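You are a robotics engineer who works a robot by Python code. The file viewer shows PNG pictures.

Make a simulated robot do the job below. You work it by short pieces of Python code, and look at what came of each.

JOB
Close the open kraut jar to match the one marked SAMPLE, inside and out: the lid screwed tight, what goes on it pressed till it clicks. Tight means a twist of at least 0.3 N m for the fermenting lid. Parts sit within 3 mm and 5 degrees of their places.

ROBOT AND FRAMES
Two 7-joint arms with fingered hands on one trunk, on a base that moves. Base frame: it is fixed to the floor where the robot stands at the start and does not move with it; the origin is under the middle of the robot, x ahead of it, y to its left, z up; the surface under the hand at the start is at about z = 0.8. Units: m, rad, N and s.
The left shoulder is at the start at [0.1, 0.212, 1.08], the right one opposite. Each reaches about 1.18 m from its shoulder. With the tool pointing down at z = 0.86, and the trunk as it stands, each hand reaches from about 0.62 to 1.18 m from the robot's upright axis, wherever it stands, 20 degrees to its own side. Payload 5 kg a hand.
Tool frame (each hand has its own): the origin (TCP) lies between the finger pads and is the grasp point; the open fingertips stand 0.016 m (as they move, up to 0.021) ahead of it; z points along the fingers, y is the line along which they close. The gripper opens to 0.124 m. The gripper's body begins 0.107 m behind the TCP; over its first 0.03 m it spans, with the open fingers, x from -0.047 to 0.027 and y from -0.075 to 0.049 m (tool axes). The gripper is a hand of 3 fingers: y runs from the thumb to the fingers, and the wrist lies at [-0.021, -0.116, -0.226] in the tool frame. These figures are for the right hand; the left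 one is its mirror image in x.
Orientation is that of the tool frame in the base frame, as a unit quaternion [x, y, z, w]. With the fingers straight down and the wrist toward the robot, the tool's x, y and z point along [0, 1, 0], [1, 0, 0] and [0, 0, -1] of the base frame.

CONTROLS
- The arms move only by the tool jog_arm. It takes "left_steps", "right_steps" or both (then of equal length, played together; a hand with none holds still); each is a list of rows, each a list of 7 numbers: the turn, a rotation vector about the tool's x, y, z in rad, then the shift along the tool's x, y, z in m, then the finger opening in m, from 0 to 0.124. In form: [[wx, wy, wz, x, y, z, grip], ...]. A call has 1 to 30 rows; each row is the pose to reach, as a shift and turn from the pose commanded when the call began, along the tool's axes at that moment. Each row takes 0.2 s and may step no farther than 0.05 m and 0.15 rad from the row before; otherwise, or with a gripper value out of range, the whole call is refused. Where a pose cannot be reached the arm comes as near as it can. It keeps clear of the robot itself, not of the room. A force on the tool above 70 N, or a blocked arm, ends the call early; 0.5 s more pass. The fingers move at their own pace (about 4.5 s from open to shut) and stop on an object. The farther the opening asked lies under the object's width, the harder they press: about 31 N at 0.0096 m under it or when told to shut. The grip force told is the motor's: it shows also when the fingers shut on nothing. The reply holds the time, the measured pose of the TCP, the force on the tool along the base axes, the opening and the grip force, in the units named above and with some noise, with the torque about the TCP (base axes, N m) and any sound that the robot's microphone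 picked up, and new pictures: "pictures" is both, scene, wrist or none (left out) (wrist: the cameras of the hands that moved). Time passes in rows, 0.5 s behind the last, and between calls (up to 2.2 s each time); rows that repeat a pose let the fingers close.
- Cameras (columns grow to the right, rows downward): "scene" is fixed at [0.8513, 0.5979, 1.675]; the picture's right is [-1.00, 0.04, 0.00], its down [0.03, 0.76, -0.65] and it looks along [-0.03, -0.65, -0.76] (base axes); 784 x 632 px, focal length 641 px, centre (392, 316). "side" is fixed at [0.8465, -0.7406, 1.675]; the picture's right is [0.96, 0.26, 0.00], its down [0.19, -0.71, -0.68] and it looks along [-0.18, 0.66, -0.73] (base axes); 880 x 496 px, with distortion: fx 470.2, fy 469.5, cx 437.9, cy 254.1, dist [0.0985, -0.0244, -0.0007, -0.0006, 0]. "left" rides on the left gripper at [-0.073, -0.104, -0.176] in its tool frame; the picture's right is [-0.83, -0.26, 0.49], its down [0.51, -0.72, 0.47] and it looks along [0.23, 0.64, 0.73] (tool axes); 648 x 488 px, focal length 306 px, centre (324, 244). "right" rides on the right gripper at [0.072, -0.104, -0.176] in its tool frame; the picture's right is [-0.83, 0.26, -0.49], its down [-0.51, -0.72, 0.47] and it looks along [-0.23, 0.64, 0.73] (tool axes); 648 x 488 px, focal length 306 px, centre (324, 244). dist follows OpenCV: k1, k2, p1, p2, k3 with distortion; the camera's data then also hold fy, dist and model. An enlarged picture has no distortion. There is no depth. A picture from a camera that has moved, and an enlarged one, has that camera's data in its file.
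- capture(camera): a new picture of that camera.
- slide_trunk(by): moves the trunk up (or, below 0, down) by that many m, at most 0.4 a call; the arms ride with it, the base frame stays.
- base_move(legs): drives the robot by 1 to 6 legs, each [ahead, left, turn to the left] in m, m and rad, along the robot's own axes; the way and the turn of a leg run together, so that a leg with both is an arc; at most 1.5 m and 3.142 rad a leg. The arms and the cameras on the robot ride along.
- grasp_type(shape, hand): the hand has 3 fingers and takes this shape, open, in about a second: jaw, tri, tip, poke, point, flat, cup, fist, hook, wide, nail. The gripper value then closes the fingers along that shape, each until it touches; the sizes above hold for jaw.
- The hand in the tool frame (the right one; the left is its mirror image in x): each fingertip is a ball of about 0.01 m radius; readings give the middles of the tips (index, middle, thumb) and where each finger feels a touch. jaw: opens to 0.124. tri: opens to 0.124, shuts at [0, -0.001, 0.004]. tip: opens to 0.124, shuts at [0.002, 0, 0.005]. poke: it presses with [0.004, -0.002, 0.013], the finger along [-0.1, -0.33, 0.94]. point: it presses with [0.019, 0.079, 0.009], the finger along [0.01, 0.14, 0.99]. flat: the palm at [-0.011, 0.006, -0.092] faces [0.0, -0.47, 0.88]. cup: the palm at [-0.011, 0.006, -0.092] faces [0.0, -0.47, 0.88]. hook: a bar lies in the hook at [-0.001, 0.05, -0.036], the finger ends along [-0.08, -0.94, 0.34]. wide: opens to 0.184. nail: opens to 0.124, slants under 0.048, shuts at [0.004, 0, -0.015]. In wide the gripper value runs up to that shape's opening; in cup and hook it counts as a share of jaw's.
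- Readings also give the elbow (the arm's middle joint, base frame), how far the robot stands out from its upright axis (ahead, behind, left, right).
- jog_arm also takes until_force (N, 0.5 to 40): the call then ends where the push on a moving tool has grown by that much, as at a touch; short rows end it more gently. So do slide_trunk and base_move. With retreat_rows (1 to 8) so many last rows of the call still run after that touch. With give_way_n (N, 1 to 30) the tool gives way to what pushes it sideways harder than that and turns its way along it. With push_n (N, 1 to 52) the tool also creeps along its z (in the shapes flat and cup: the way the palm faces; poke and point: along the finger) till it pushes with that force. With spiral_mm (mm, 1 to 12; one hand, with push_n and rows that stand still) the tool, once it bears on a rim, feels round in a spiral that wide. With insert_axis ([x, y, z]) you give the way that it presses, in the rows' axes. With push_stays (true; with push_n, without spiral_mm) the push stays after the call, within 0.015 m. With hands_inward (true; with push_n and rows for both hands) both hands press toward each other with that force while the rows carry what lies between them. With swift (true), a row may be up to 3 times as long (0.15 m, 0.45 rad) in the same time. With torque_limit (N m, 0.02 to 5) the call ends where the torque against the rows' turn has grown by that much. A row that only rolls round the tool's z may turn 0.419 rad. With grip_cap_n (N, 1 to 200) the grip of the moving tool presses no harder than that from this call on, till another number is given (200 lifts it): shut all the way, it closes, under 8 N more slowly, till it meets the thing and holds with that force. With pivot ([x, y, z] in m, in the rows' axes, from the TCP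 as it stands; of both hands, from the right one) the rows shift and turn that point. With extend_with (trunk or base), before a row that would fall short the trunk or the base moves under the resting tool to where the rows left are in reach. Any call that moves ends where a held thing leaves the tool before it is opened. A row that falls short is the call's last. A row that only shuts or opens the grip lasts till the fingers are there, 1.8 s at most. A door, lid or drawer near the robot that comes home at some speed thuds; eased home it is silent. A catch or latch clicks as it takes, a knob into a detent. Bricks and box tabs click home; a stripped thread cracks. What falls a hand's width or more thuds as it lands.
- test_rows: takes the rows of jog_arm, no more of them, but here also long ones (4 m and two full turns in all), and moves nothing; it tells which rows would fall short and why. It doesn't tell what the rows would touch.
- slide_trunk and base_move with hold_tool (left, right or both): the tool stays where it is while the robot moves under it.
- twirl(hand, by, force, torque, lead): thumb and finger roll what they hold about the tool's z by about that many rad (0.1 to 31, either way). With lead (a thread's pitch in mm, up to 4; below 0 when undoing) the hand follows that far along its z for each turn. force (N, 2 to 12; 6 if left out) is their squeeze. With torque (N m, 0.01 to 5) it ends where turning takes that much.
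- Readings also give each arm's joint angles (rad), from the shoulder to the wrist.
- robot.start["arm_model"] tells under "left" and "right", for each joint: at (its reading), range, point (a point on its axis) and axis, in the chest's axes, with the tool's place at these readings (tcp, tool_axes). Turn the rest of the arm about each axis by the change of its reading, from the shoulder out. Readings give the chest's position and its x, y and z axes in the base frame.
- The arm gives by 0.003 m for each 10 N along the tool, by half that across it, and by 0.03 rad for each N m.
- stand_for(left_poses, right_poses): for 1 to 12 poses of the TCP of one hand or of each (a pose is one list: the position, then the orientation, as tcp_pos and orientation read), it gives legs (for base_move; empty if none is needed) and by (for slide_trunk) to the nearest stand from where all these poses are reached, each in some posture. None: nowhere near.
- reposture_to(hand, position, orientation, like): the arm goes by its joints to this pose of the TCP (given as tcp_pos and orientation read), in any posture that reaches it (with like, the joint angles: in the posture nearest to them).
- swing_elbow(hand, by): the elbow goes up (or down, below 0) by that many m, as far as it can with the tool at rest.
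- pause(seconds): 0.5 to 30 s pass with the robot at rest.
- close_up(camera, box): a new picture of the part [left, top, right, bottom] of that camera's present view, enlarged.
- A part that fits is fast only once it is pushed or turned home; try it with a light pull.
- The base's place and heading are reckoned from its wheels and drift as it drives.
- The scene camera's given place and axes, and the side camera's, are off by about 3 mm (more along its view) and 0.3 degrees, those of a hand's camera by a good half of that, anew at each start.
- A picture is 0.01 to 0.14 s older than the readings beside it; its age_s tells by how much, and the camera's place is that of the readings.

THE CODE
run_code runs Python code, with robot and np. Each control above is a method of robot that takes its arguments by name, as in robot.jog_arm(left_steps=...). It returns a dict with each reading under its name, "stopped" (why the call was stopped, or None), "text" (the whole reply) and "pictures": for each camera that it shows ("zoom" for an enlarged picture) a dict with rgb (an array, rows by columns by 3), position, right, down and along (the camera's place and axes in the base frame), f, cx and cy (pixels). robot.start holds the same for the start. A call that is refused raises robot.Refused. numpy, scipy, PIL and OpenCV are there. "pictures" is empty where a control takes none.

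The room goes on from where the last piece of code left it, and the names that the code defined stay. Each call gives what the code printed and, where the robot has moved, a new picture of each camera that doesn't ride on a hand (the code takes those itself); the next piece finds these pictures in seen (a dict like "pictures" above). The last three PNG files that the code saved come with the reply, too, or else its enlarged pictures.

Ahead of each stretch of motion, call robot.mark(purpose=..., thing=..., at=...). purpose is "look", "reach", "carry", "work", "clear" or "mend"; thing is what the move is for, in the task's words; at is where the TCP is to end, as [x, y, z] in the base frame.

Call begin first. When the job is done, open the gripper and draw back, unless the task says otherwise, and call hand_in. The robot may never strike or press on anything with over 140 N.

Request:
begin()

```text
The code runs in /workdir/runs/start0.
time_s: 0.0
left_tcp_pos: [0.7725, 0.336, 1.1637]
left_orientation: [0.708, 0.707, 0.0, 0.001]
left_wrist_force: [0.5, 0.4, 0.2]
left_torque: [-0.02, -0.03, -0.01]
left_gripper_width: 0.1234
left_grasp_force: 0.0
left_shape: jaw
left_fingertips: [[-0.009, 0.072, 0.0034], [0.0159, 0.071, 0.0051], [0.0004, -0.0721, 0.0019]]
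left_joint angles: [1.977, 0.745, -0.463, 1.726, 0.979, -2.011, 0.494]
left_elbow: [0.4585, 0.5223, 1.0283]
right_tcp_pos: [0.6516, -0.299, 1.174]
right_orientation: [0.707, 0.707, 0.001, 0.001]
right_wrist_force: [-0.4, 0.4, 0.1]
right_torque: [-0.02, -0.02, -0.02]
right_gripper_width: 0.1236
right_grasp_force: 0.1
right_shape: jaw
right_fingertips: [[0.0089, 0.071, 0.0042], [-0.0156, 0.0717, 0.0048], [-0.0002, -0.0719, 0.0021]]
right_joint angles: [2.093, 0.949, -0.614, 2.021, -1.843, 2.0, -2.337]
right_elbow: [0.3957, -0.5871, 1.0746]
trunk travel left (down, up): [-0.268, 0.295]
robot x, y, heading: [0.0017, -0.0006, -0.002]
stands out: [0.868, 0.298, 0.62, 0.686]
chest position: [0.0839, 0.0004, 1.0918]
chest axes: [[0.8041, 0.0, -0.5945], [0.0, 1.0, 0.0], [0.5945, 0.0, 0.8041]]
at 0 s; pictures: scene, side
```

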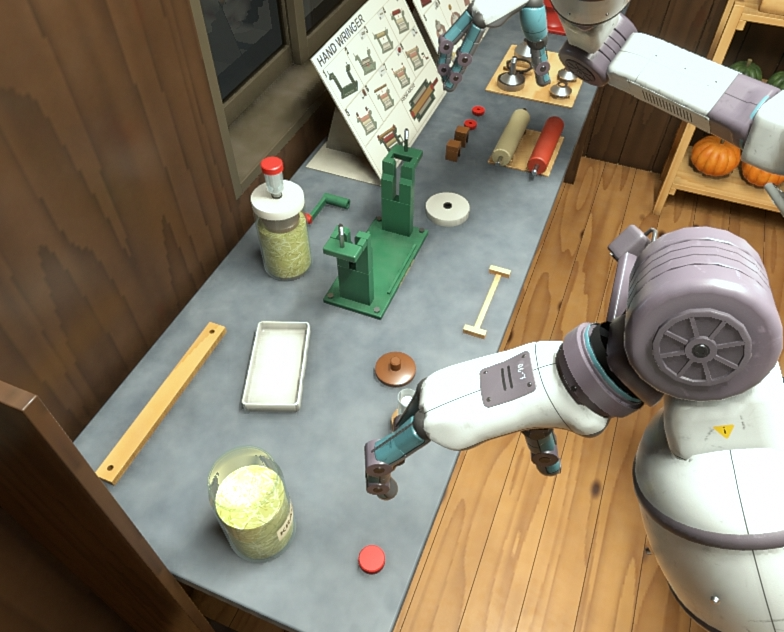

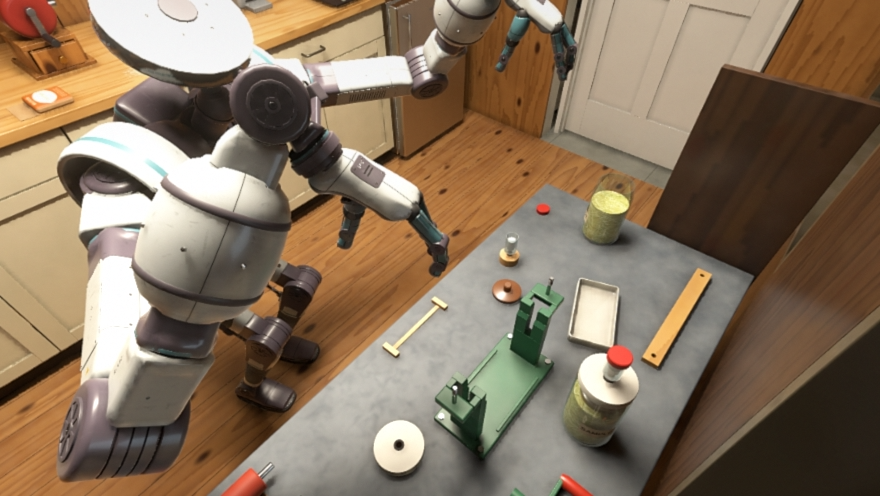

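```python
from PIL import Image
import numpy as np
def save(p, name):
    Image.fromarray(p['rgb']).save(name)
print(robot.start.keys())
for k,v in robot.start['pictures'].items():
    print(k, {a:b for a,b in v.items() if a!='rgb'})
r=robot.close_up(camera='scene', box=[220,140,360,290]); save(r['pictures']['zoom'],'a.png')
r=robot.close_up(camera='side', box=[540,330,680,460]); save(r['pictures']['zoom'],'b.png')
r=robot.close_up(camera='side', box=[470,160,650,320]); save(r['pictures']['zoom'],'c.png')
print(r['text']); print({a:b for a,b in r['pictures']['zoom'].items() if a!='rgb'})
print(robot.start['arm_model'])
```

```text
dict_keys(['stopped', 'text', 'time_s', 'left_tcp_pos', 'left_orientation', 'left_wrist_force', 'left_torque', 'left_gripper_width', 'left_grasp_force', 'left_shape', 'left_fingertips', 'left_joint angles', 'left_elbow', 'right_tcp_pos', 'right_orientation', 'right_wrist_force', 'right_torque', 'right_gripper_width', 'right_grasp_force', 'right_shape', 'right_fingertips', 'right_joint angles', 'right_elbow', 'trunk travel left (down, up)', 'robot x, y, heading', 'stands out', 'chest position', 'chest axes', 'pictures', 'arm_model'])
scene {'position': array([0.8513, 0.5979, 1.675 ]), 'right': array([-0.9991,  0.0428,  0.    ]), 'down': array([ 0.0325,  0.7582, -0.6512]), 'along': array([-0.0279, -0.6506, -0.7589]), 'f': 641.3, 'cx': 392.0, 'cy': 316.0, 'age_s': 0.027}
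right {'position': array([ 0.5464, -0.2266,  1.3521]), 'right': array([ 0.2614, -0.8301,  0.4926]), 'down': array([-0.7202, -0.5075, -0.473 ]), 'along': array([ 0.6426, -0.2312, -0.7304]), 'f': 306.5, 'cx': 324.0, 'cy': 244.0, 'age_s': 0.041}
left {'position': array([0.6674, 0.2646, 1.3409]), 'right': array([-0.2607, -0.83  , -0.4931]), 'down': array([-0.7222,  0.5066, -0.4709]), 'along': array([ 0.6406,  0.2332, -0.7315]), 'f': 306.5, 'cx': 324.0, 'cy': 244.0, 'age_s': 0.023}
side {'position': array([ 0.8465, -0.7406,  1.675 ]), 'right': array([0.9648, 0.263 , 0.    ]), 'down': array([ 0.1922, -0.7052, -0.6824]), 'along': array([-0.1795,  0.6584, -0.7309]), 'f': 470.2, 'cx': 437.9, 'cy': 254.1, 'fy': 469.5, 'dist': array([ 0.0985, -0.0244, -0.0007, -0.0006,  0.    ]), 'model': 'radial', 'age_s': 0.019}
3.12 times; it has an f, cx and cy of its own
{'position': array([ 0.8465, -0.7406,  1.675 ]), 'right': array([0.9648, 0.263 , 0.    ]), 'down': array([ 0.1922, -0.7052, -0.6824]), 'along': array([-0.1795,  0.6584, -0.7309]), 'f': 1464.9, 'cx': 65.5, 'cy': 292.1, 'age_s': 0.019}
{'left': {'at': [1.97763, 0.74543, -0.46181, 1.727, 0.97965, -2.0101, 0.49358], 'range': [[-1.15192, 2.96706], [-0.40143, 2.56563], [-2.56563, 2.56563], [0.03491, 2.51327], [-2.86234, 2.86234], [-2.00713, 2.00713], [-3.00197, 3.00197]], 'point': [[0.02, 0.1279, 0.0], [0.02, 0.2117, 0.0], [0.1168, 0.3091, 0.0417], [0.3401, 0.5245, 0.1729], [0.338, 0.4861, 0.3136], [0.2837, 0.3573, 0.5794], [0.3365, 0.3573, 0.5637]], 'axis': [[0.0, -1.0, 0.0], [-0.3957, 0.0, 0.9184], [-0.6748, -0.6783, -0.2908], [0.734, -0.6578, -0.1688], [0.1808, 0.4289, -0.8851], [-0.1345, -0.8807, -0.4542], [-0.9587, -0.0003, 0.2845]], 'slides': [False, False, False, False, False, False, False], 'tcp': [0.5109, 0.336, 0.4668], 'tool_axes':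 [[-0.0003, 1.0, 0.0], [0.8042, 0.0002, 0.5944], [0.5944, 0.0002, -0.8042]]}, 'right': {'at': [2.093, 0.95016, -0.61383, 2.02022, -1.84324, 2.00015, -2.33717], 'range': [[-1.15192, 2.96706], [-0.40143, 2.56563], [-2.56563, 2.56563], [0.03491, 2.51327], [-2.86234, 2.86234], [-2.00713, 2.00713], [-3.00197, 3.00197]], 'point': [[0.02, -0.128, 0.0], [0.02, -0.2117, 0.0], [0.0923, -0.3285, 0.0416], [0.2611, -0.5889, 0.1726], [0.2462, -0.5174, 0.2988], [0.18, -0.3207, 0.5158], [0.2327, -0.3207, 0.5002]], 'axis': [[0.0, -1.0, 0.0], [0.4988, 0.0, -0.8667], [0.504, -0.8135, 0.2901], [-0.8637, -0.4754, 0.1675], [-0.2205, 0.6552, 0.7226], [-0.2042, 0.6934, -0.691], [0.959, -0.0001, -0.2834]], 'slides': [False, False, False, False, False, False, False], 'tcp': [0.4073, -0.2994, 0.4035], 'tool_axes': [[0.0, 1.0, -0.0002], [0.8035, 0.0001, 0.5953], [0.5953, -0.0002, -0.8035]]}}
at 0 s; pictures: a.png, b.png, c.png
```

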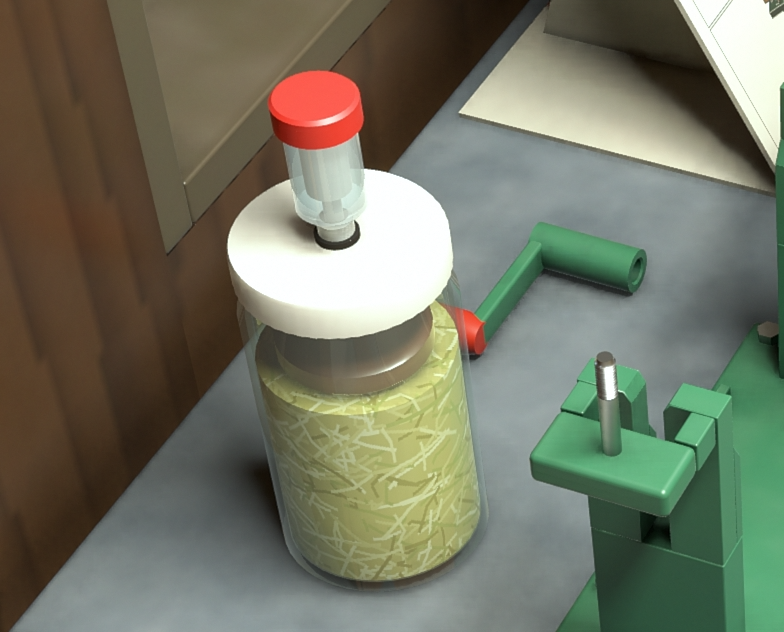

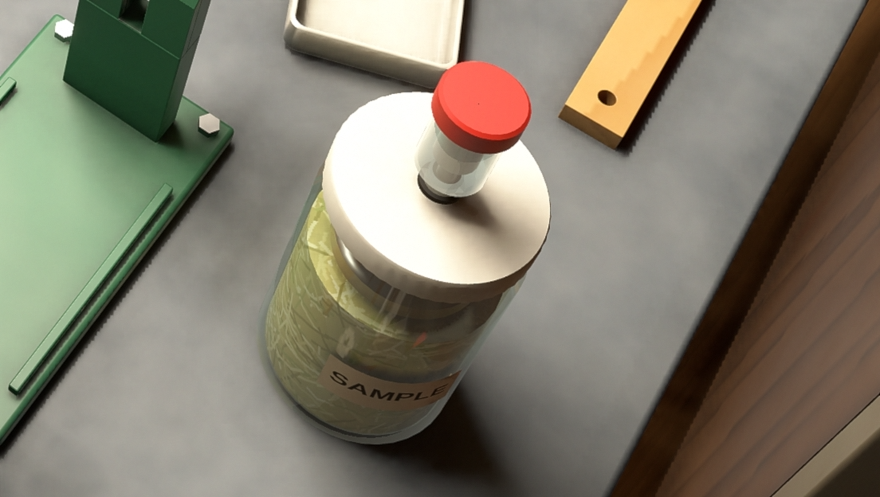

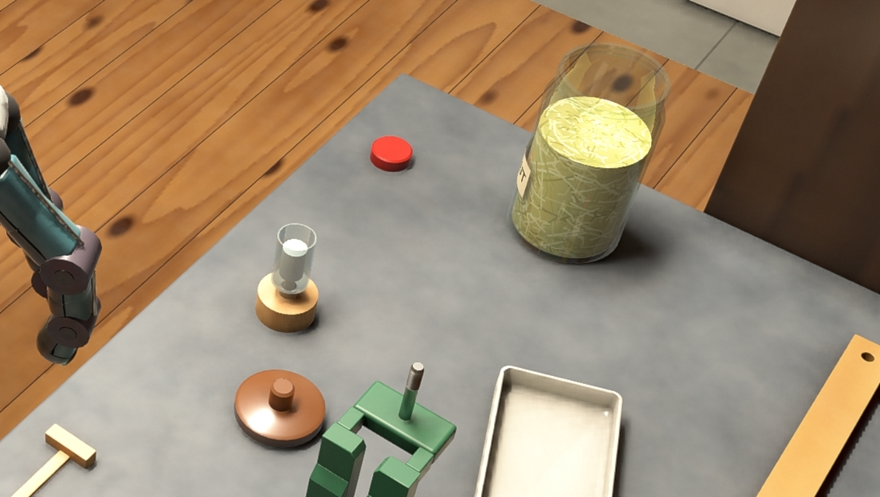

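```python
Z={}
def zoom(cam, box, name):
    r=robot.close_up(camera=cam, box=box); p=r['pictures']['zoom']; Z[name]=p; save(p,name+'.png'); return p
save(robot.start['pictures']['left'],'l.png'); save(robot.start['pictures']['right'],'r.png')
zoom('scene',[180,330,480,600],'s1')
```

```text
at 0 s; pictures: l.png, r.png, s1.png
```

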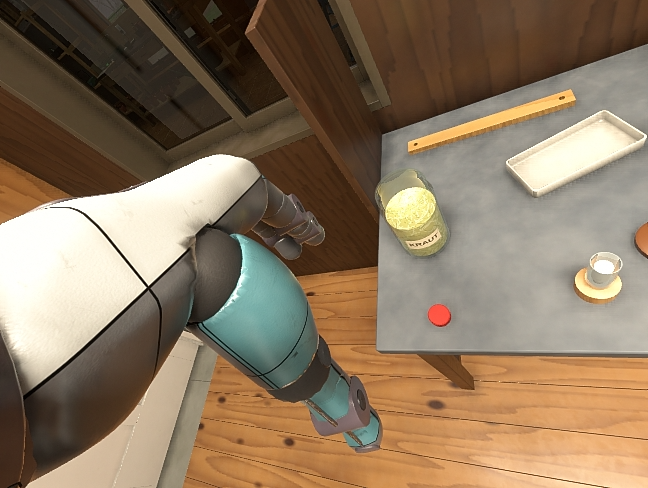

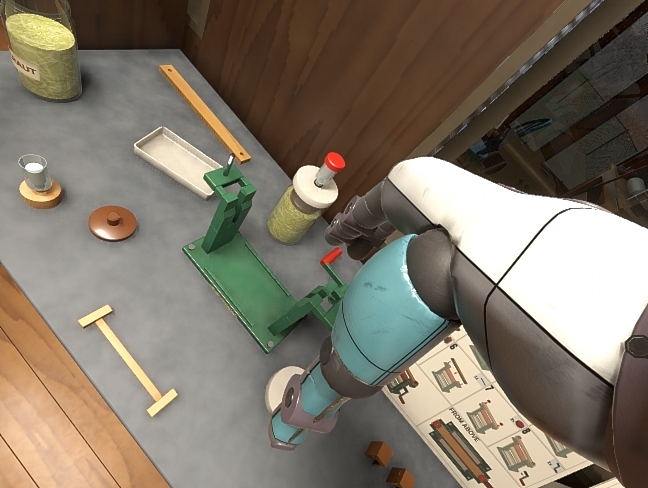

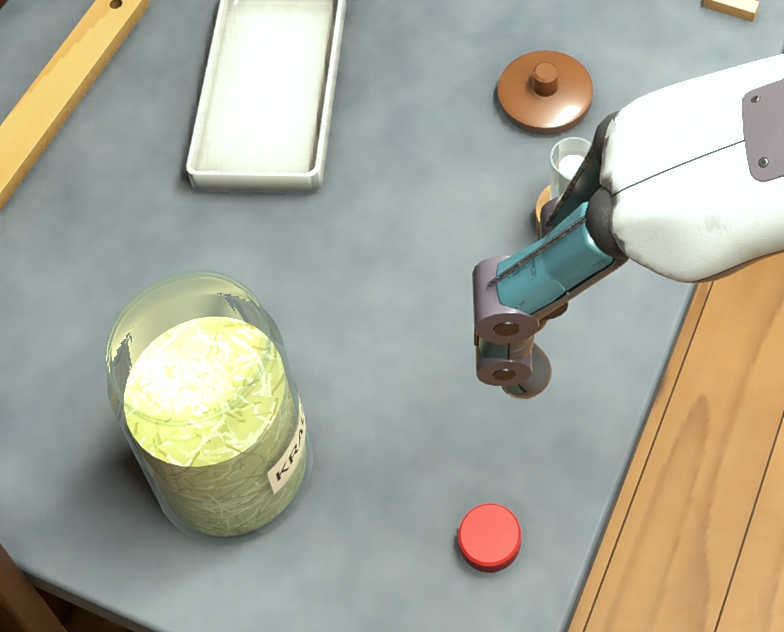

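```python
zoom('scene',[355,335,435,415],'w_scene')
zoom('side',[470,225,550,310],'w_side')
zoom('left',[560,230,648,320],'air_left')
```

```text
at 0 s; pictures: w_scene.png, w_side.png, air_left.png
```

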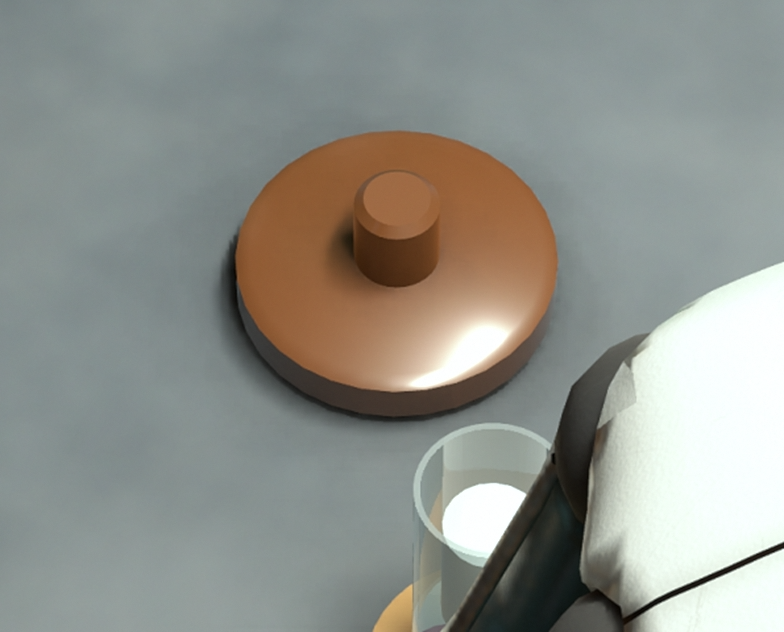

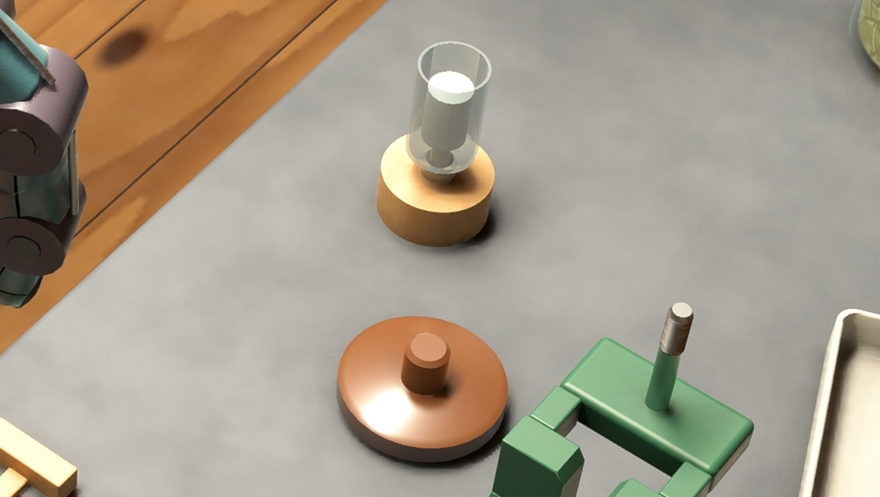

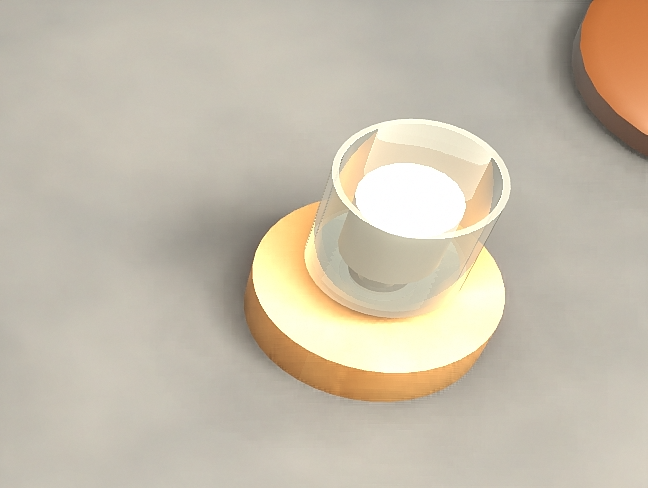

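```python
zoom('scene',[408,175,488,240],'lid_scene')
zoom('side',[355,410,445,485],'lid_side')
zoom('right',[250,140,370,260],'samp_right')
```

```text
at 0 s; pictures: lid_scene.png, lid_side.png, samp_right.png
```

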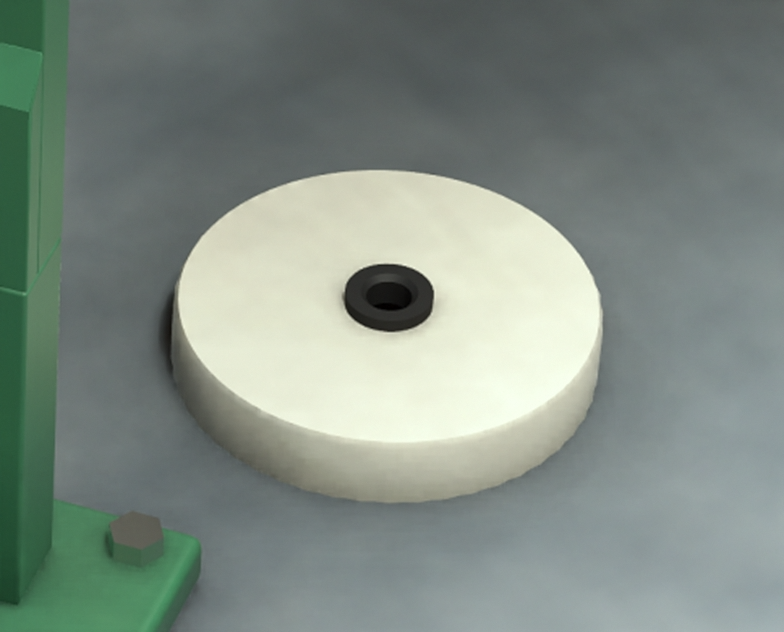

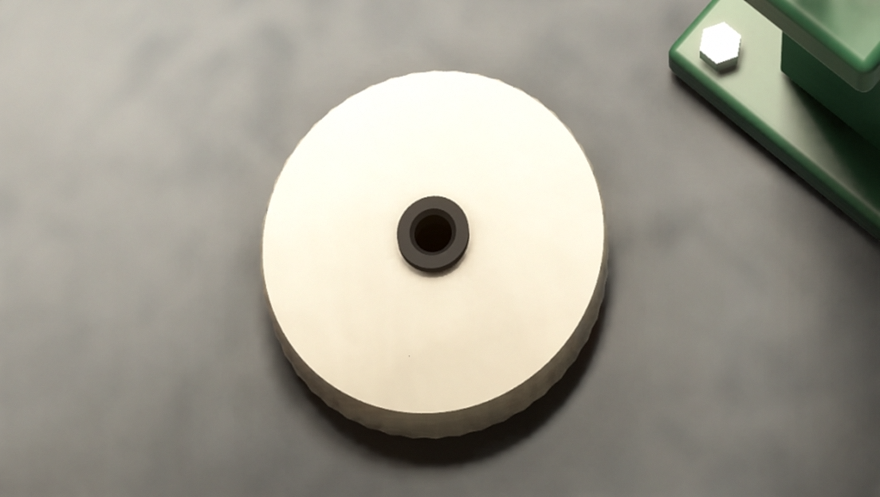

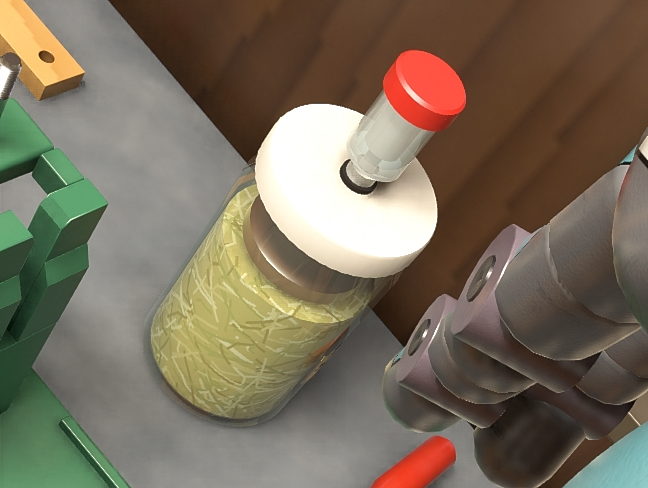

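```python
zoom('scene',[185,435,325,570],'jar_scene')
zoom('side',[560,165,660,255],'jar_side')
zoom('left',[355,155,475,270],'jar_left')
```

```text
at 0 s; pictures: jar_scene.png, jar_side.png, jar_left.png
```

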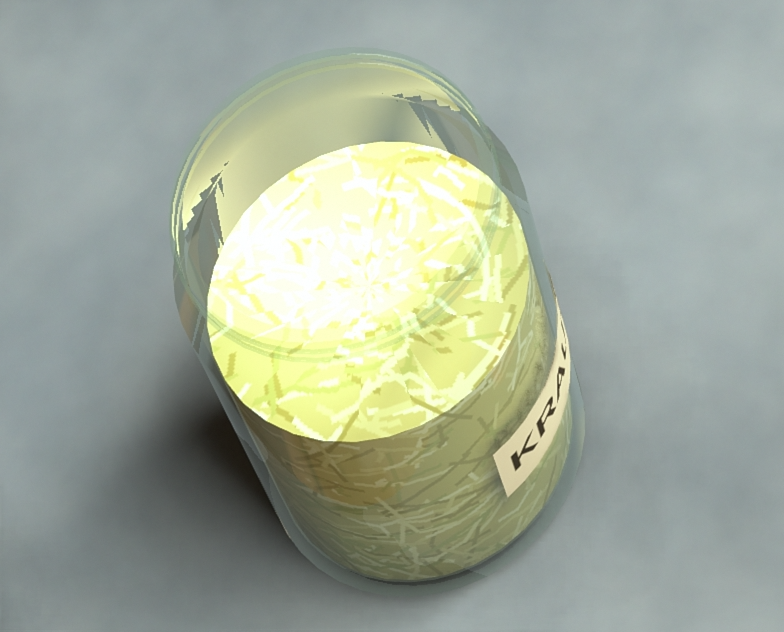

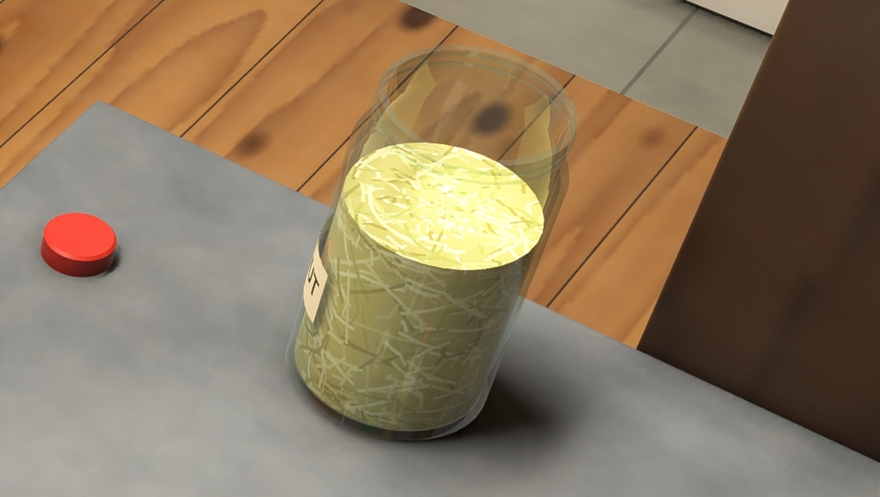

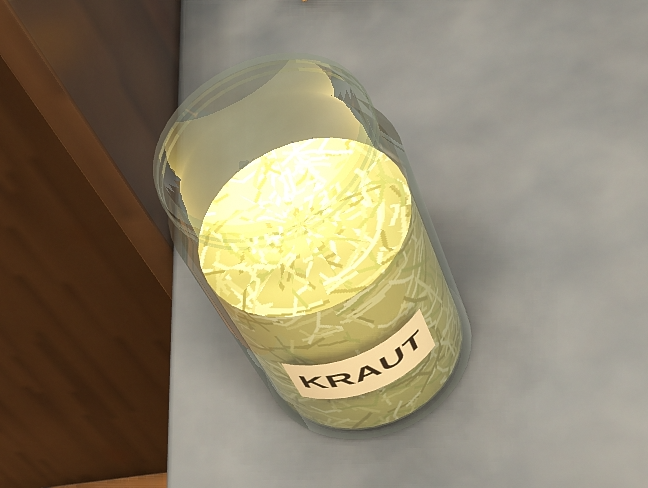

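```python
import cv2
from scipy.optimize import least_squares
from scipy.spatial.transform import Rotation as Rot
def ray(p,u,v):
    if 'dist' in p:
        K=np.array([[p['f'],0,p['cx']],[0,p.get('fy',p['f']),p['cy']],[0,0,1]])
        x,y=cv2.undistortPoints(np.array([[[u,v]]],float),K,np.array(p['dist']))[0,0]
    else:
        x,y=(u-p['cx'])/p['f'],(v-p['cy'])/p['f']
    d=np.array(p['right'])*x+np.array(p['down'])*y+np.array(p['along'])
    return np.array(p['position']),d/np.linalg.norm(d)
def proj(p,X):
    X=np.atleast_2d(X)-np.array(p['position'])
    c=np.stack([X@np.array(p['right']),X@np.array(p['down']),X@np.array(p['along'])],1)
    if 'dist' in p:
        K=np.array([[p['f'],0,p['cx']],[0,p.get('fy',p['f']),p['cy']],[0,0,1]])
        return cv2.projectPoints(c,np.zeros(3),np.zeros(3),K,np.array(p['dist']))[0][:,0]
    return c[:,:2]/c[:,2:]*p['f']+[p['cx'],p['cy']]
def tri(obs):
    A=np.zeros((3,3));b=np.zeros(3);R=[]
    for p,u,v in obs:
        o,d=ray(p,u,v);M=np.eye(3)-np.outer(d,d);A+=M;b+=M@o;R.append((o,M))
    X=np.linalg.solve(A,b)
    return X.round(4),[round(float(np.linalg.norm(M@(X-o))),4) for o,M in R]
def onz(p,u,v,z):
    o,d=ray(p,u,v);return o+d*(z-o[2])/d[2]
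def circ(c,r,n=200):
    t=np.linspace(0,2*np.pi,n);return np.array(c)+np.stack([r*np.cos(t),r*np.sin(t),0*t],1)
def fitc(obs,x0,fix={}):
    # obs: list of (pic, pts); params x,y,z,r
    free=[i for i in range(4) if i not in fix]
    def full(q):
        x=np.array(x0,float);x[free]=q
        for i,v in fix.items():x[i]=v
        return x
    def res(q):
        x=full(q);out=[]
        for p,pts in obs:
            for u,v in pts:
                P=onz(p,u,v,x[2]);out.append(np.linalg.norm(P[:2]-x[:2])-x[3])
        return np.array(out)*1000
    s=least_squares(res,np.array(x0,float)[free])
    return full(s.x).round(4),round(float(np.sqrt(np.mean(s.fun**2))),2)
def overlay(p,circles,name,pts=[]):
    im=p['rgb'].copy()
    for c in circles:
        q=proj(p,circ(c[:3],c[3],120))
        for a in q: cv2.circle(im,(int(round(a[0])),int(round(a[1]))),1,(255,0,255),-1)
    for X in pts:
        a=proj(p,X)[0]; cv2.drawMarker(im,(int(round(a[0])),int(round(a[1]))),(0,0,255),cv2.MARKER_CROSS,10,1)
    Image.fromarray(im).save(name)
print('knob top',tri([(Z['w_scene'],397,199),(Z['w_side'],428,349)]))
print('grommet top',tri([(Z['lid_scene'],389,291),(Z['lid_side'],433,232)]))
print('airlock top',tri([(Z['w_scene'],493,490),(Z['w_side'],454.5,67),(Z['air_left'],421,179)]))
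print('airlock top',tri([(Z['w_scene'],493,490),(Z['w_side'],454.5,67)]))
print('lid top',fitc([(Z['lid_scene'],[(178,297),(380,170),(600,308),(395,442),(250,203),(520,205)][:4]),(Z['lid_side'],[(263,250),(437,71),(604,235),(430,413)])],[0.8,-0.3,0.82,0.04]))
print('kraut top',fitc([(Z['jar_scene'],[(208,305),(390,142),(529,275),(345,441),(250,405),(480,380)]),(Z['jar_side'],[(342,195),(420,143),(544,220),(465,269)]),(Z['jar_left'],[(199,250),(335,138),(412,200),(275,316)])],[1.0,0.4,0.9,0.04]))
print('jar rim',fitc([(Z['jar_scene'],[(169,220),(350,48),(497,190),(320,362)]),(Z['jar_side'],[(373,95),(460,46),(577,118),(500,165)]),(Z['jar_left'],[(153,165),(295,54)])],[1.0,0.4,0.95,0.04]))
zoom('scene',[345,532,400,585],'cap_scene');zoom('left',[410,290,470,340],'cap_left');zoom('right',[5,140,145,250],'w_right')
```

```text
knob top (array([ 0.8194, -0.0306,  0.8304]), [0.0011, 0.0011])
grommet top (array([ 0.6913, -0.4368,  0.816 ]), [0.0001, 0.0001])
airlock top (array([0.8053, 0.0758, 0.8813]), [0.0005, 0.0028, 0.0031])
airlock top (array([0.8068, 0.0761, 0.8822]), [0.0011, 0.0011])
lid top (array([ 0.6912, -0.4366,  0.8129,  0.045 ]), 0.12)
kraut top (array([1.0176, 0.233 , 0.9059, 0.0434]), 1.21)
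jar rim (array([1.0174, 0.2345, 0.9615, 0.0423]), 1.41)
at 0 s; pictures: cap_scene.png, cap_left.png, w_right.png
```

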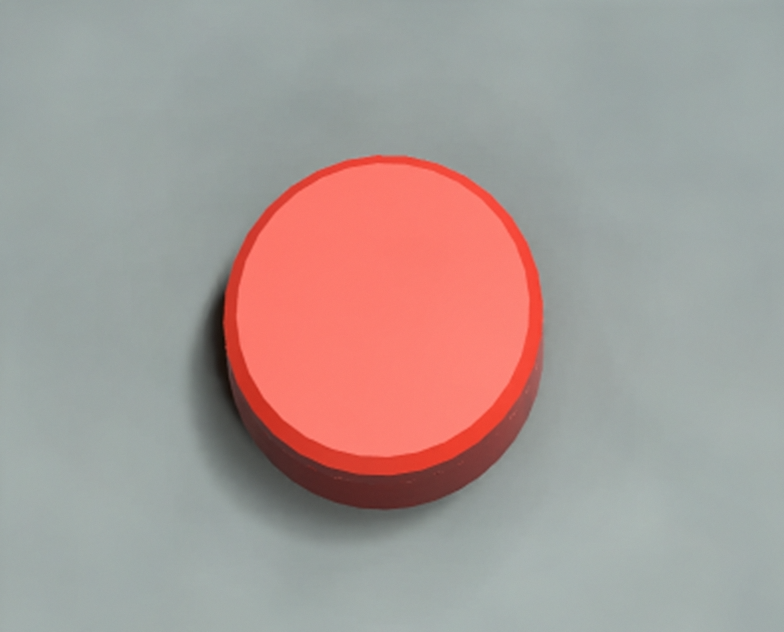

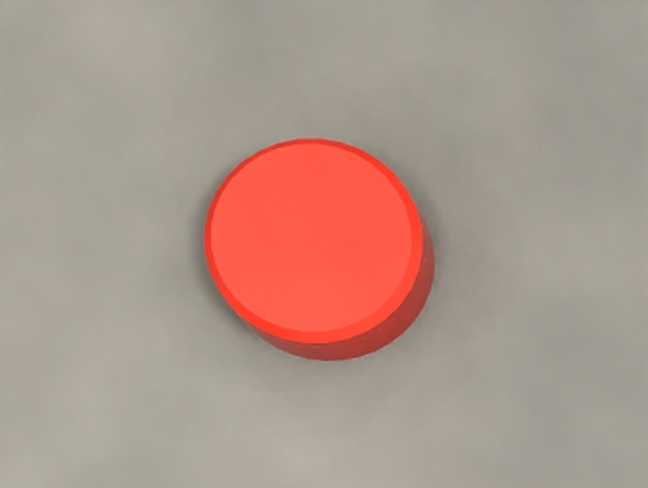

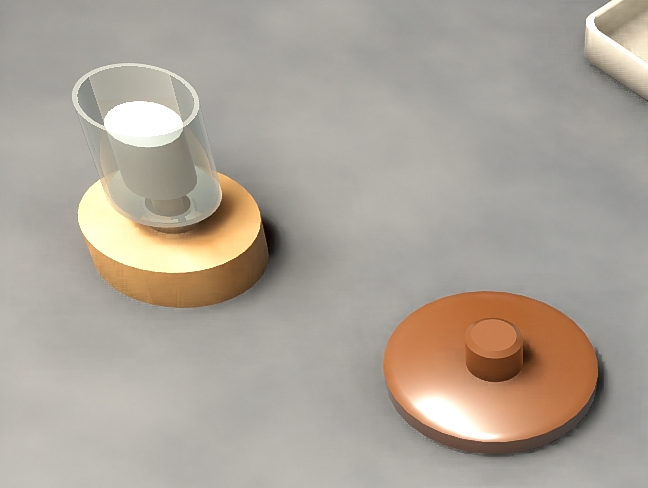

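```python
zoom('scene',[235,145,325,240],'samp_scene');zoom('side',[565,335,655,420],'samp_side');zoom('side',[320,160,470,290],'rh_side')
```

```text
at 0 s; pictures: samp_scene.png, samp_side.png, rh_side.png
```

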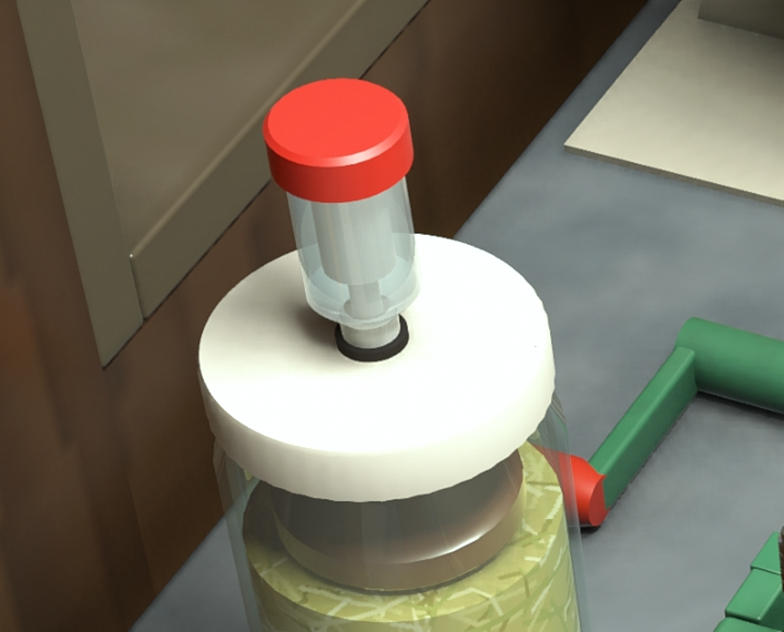

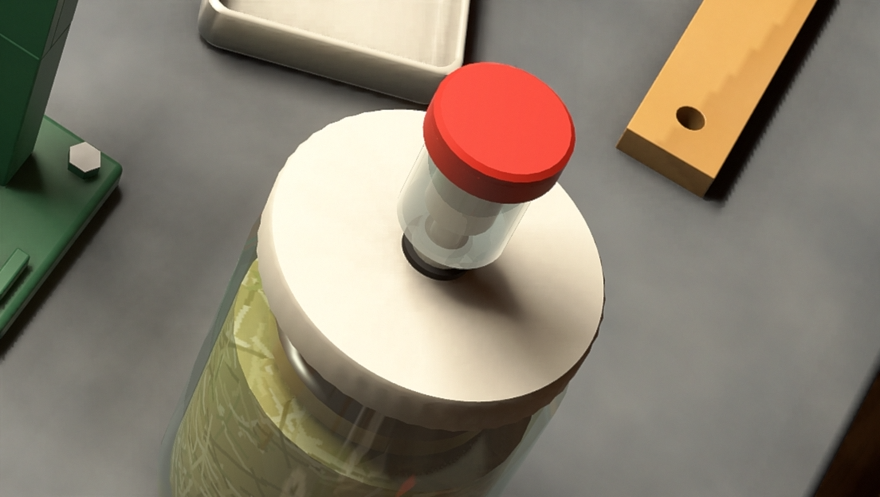

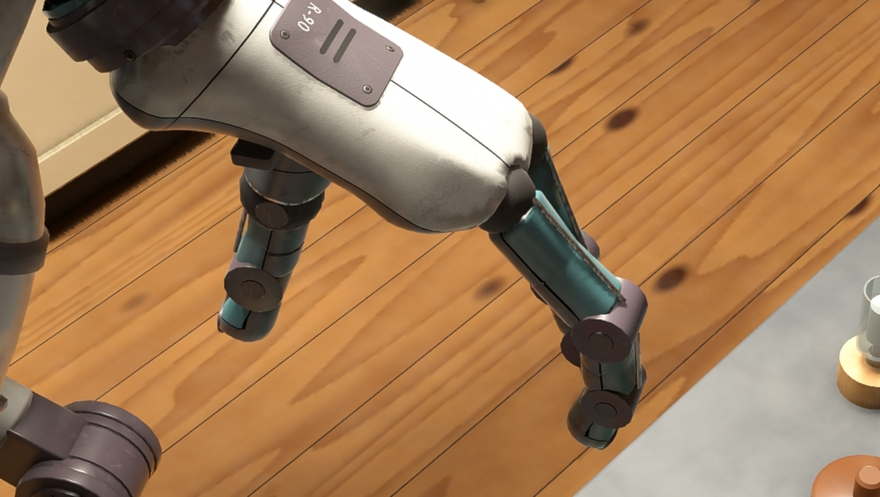

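```python
zoom('scene',[425,0,575,110],'rh_scene');zoom('scene',[350,330,600,520],'lh_scene');zoom('side',[470,0,600,90],'lh_side')
```

```text
at 0 s; pictures: rh_scene.png, lh_scene.png, lh_side.png
```

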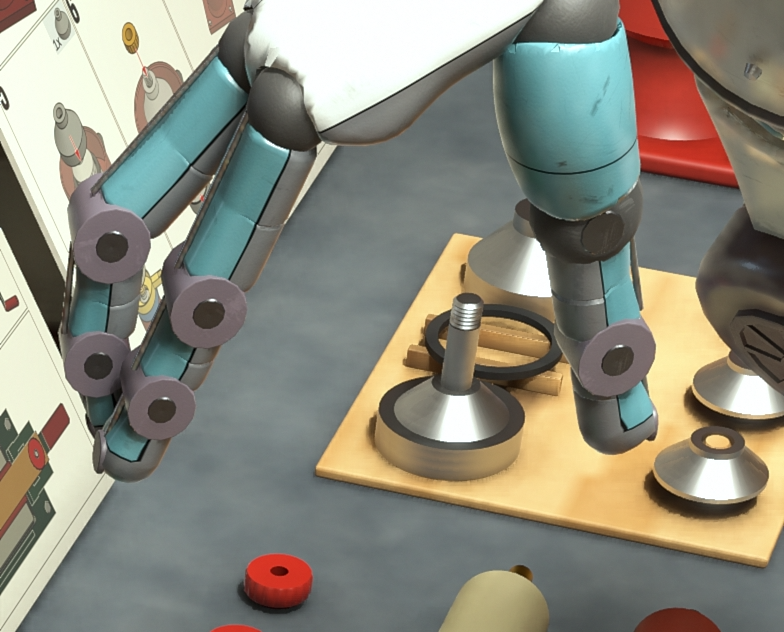

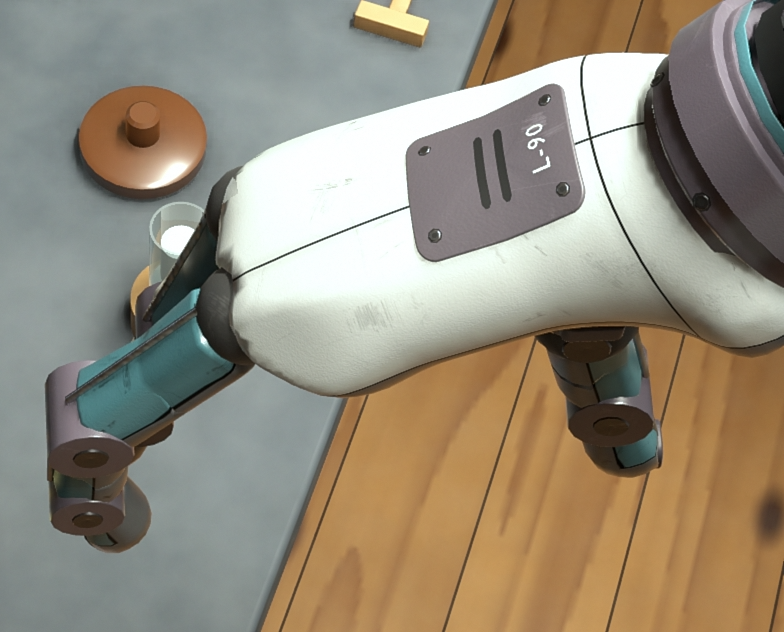

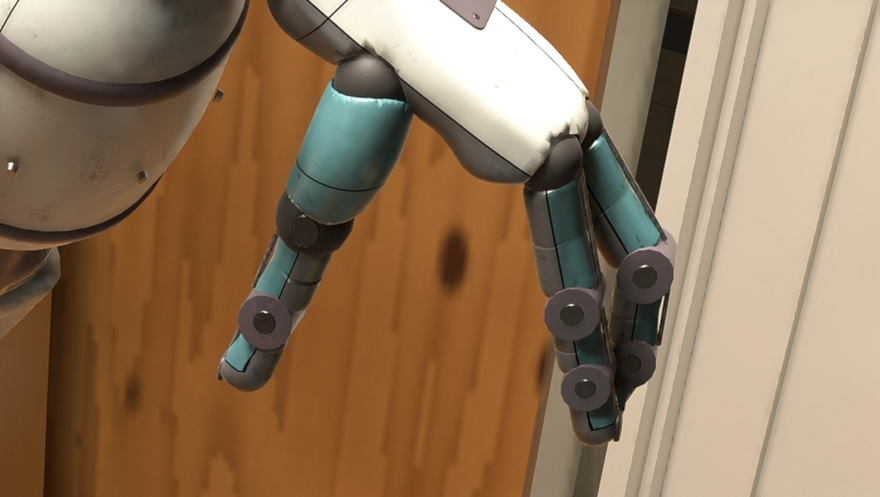

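```python
camof={'w_scene':'scene','w_side':'side','air_left':'left','lid_scene':'scene','lid_side':'side','samp_right':'right','jar_scene':'scene','jar_side':'side','jar_left':'left','cap_scene':'scene','cap_left':'left','w_right':'right','samp_scene':'scene','samp_side':'side','s1':'scene'}
def edgepts(name,maskf,n=24,open_=3):
    im=Z[name]['rgb'].astype(int); m=maskf(im).astype(np.uint8)
    m=cv2.morphologyEx(m,cv2.MORPH_OPEN,np.ones((open_,open_),np.uint8))
    cs,_=cv2.findContours(m,cv2.RETR_EXTERNAL,cv2.CHAIN_APPROX_NONE)
    c=max(cs,key=cv2.contourArea); h=cv2.convexHull(c); e=cv2.fitEllipse(h)
    t=np.linspace(0,2*np.pi,n,endpoint=False);a=np.radians(e[2])
    P=np.stack([e[1][0]/2*np.cos(t),e[1][1]/2*np.sin(t)],1)@np.array([[np.cos(a),np.sin(a)],[-np.sin(a),np.cos(a)]])+e[0]
    return P+0.5,e
kr={}
for n in ['jar_scene','jar_side','jar_left']:
    kr[n],e=edgepts(n,lambda im:(im[...,1]>200)&(im[...,0]>195)); print(n,e)
def adj(p,d):
    q=dict(p);R=Rot.from_rotvec(d[3:]).as_matrix()
    q['position']=np.array(p['position'])+d[:3]
    for k in('right','down','along'):q[k]=R@np.array(p[k])
    return q
pts={'knob':[('w_scene',397,199),('w_side',428,349),('w_right',492,335)],
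'air':[('w_scene',493,490),('w_side',454.5,67),('air_left',421,179),('w_right',136,100)],
'cap':[('cap_scene',383,310),('cap_left',311,238),('jar_side',79,235)],
'grom':[('lid_scene',389,291),('lid_side',433,232)],
'bolt':[('lid_scene',137,529),('lid_side',720.5,43.5)],
'scap':[('samp_scene',336,118),('samp_side',503,118),('samp_right',431,82)],
'hole':[('samp_side',690,118),('samp_right',46.5,56)],
'stand':[('w_side',437,171),('air_left',378.5,282),('w_right',169.5,219)]}
cams=['scene','side','left','right']
X0=np.array([tri([(Z[n],u,v) for n,u,v in o])[0] for o in pts.values()])
def res(q):
    D={c:q[6*i:6*i+6] for i,c in enumerate(cams)};X=q[24:-4].reshape(-1,3);k=q[-4:];out=[]
    for c in cams:
        s=1 if c in('scene','side') else .6
        out+=list(D[c][:3]/(0.0025*s))+list(D[c][3:]/(np.radians(0.2)*s))
    for x,o in zip(X,pts.values()):
        for n,u,v in o:
            oo,d=ray(adj(Z[n],D[camof[n]]),u,v);out+=list(np.cross(x-oo,d)/0.0003)
    for n,P in kr.items():
        p=adj(Z[n],D[camof[n]])
        for u,v in P[::3]: out.append((np.linalg.norm(onz(p,u,v,k[2])[:2]-k[:2])-k[3])/0.0005)
    return np.array(out)
s=least_squares(res,np.r_[np.zeros(24),X0.ravel(),[1.0176,0.233,0.906,0.0434]],x_scale=0.001)
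D={c:s.x[6*i:6*i+6] for i,c in enumerate(cams)}
for c in cams:print(c,(D[c][:3]*1000).round(1),np.degrees(D[c][3:]).round(2))
PT=dict(zip(pts,s.x[24:-4].reshape(-1,3)))
for k,v in PT.items():print(k,v.round(4))
print('kraut',s.x[-4:].round(4),s.cost)
A={n:adj(Z[n],D[c]) for n,c in camof.items()}
```

```text
jar_scene ((346.6887512207031, 272.9696044921875), (323.5186767578125, 363.1111145019531), 108.75555419921875)
jar_side ((443.1756591796875, 205.80502319335938), (121.00955200195312, 203.5863800048828), 103.34858703613281)
jar_left ((304.9432373046875, 229.57574462890625), (174.62173461914062, 220.67544555664062), 60.96524429321289)
scene [  5.6  -1.8 -14.3] [-0.62  1.11  0.28]
side [-1.3 -5.4 -3.4] [0.83 0.15 0.4 ]
left [-2.9 -0.7  7.6] [ 0.01 -0.21 -0.14]
right [ 1.4  3.3 -1.3] [ 0.41 -0.13  0.04]
knob [ 0.812  -0.0273  0.8422]
air [0.7994 0.0774 0.8939]
cap [0.8568 0.2829 0.8286]
grom [ 0.6876 -0.4346  0.8275]
bolt [ 0.7458 -0.3633  0.8246]
scap [ 1.0084 -0.2887  1.0365]
hole [ 1.1277 -0.1151  0.8195]
stand [0.7986 0.0768 0.8339]
kraut [1.0088 0.2327 0.9219 0.0447] 462.3340516951807
at 0 s; pictures: none, as the robot has not moved
```

```python
kr['jar_scene'],e=edgepts('jar_scene',lambda im:(im[...,1]>222)&(np.arange(im.shape[0])[:,None]>138),open_=9);print(e)
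s=least_squares(res,np.r_[np.zeros(24),X0.ravel(),[1.0176,0.233,0.906,0.0434]],x_scale=0.001)
D={c:s.x[6*i:6*i+6] for i,c in enumerate(cams)}
for c in cams:print(c,(D[c][:3]*1000).round(1),np.degrees(D[c][3:]).round(2))
PT=dict(zip(pts,s.x[24:-4].reshape(-1,3)))
for k,v in PT.items():print(k,v.round(4))
KR=s.x[-4:];print('kraut',KR.round(4),s.cost)
A={n:adj(Z[n],D[c]) for n,c in camof.items()}
rim=fitc([(A['jar_scene'],[(169,220),(350,48),(497,190),(320,362)]),(A['jar_side'],[(373,95),(460,46),(577,118),(500,165)]),(A['jar_left'],[(153,165),(295,54)])],[1.0,0.4,0.95,0.04],{0:KR[0],1:KR[1]});print(rim)
for n in kr: overlay(A[n],[KR,rim[0],[KR[0],KR[1],0.8,0.047]],'o_'+n+'.png')
```

```text
((364.0672302246094, 288.9302978515625), (294.422607421875, 333.6043701171875), 64.7213134765625)
scene [-1.2  1.6  0.1] [-0.14  0.2  -0.02]
side [-2.3 -1.2 -1.8] [0.24 0.14 0.16]
left [ 1.1 -0.8  0.6] [-0.01  0.11  0.02]
right [0.2 0.7 0. ] [ 0.05 -0.02  0.  ]
knob [ 0.8142 -0.0298  0.8337]
air [0.8015 0.0764 0.8851]
cap [0.8608 0.2837 0.8146]
grom [ 0.6868 -0.4363  0.8199]
bolt [ 0.7459 -0.3654  0.8176]
scap [ 1.0088 -0.2939  1.0362]
hole [ 1.1296 -0.1208  0.815 ]
stand [0.801  0.076  0.8235]
kraut [1.0128 0.2335 0.9095 0.0438] 41.11777648283095
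(array([1.0128, 0.2335, 0.9651, 0.0423]), 1.81)
at 0 s; pictures: o_jar_scene.png, o_jar_side.png, o_jar_left.png
```

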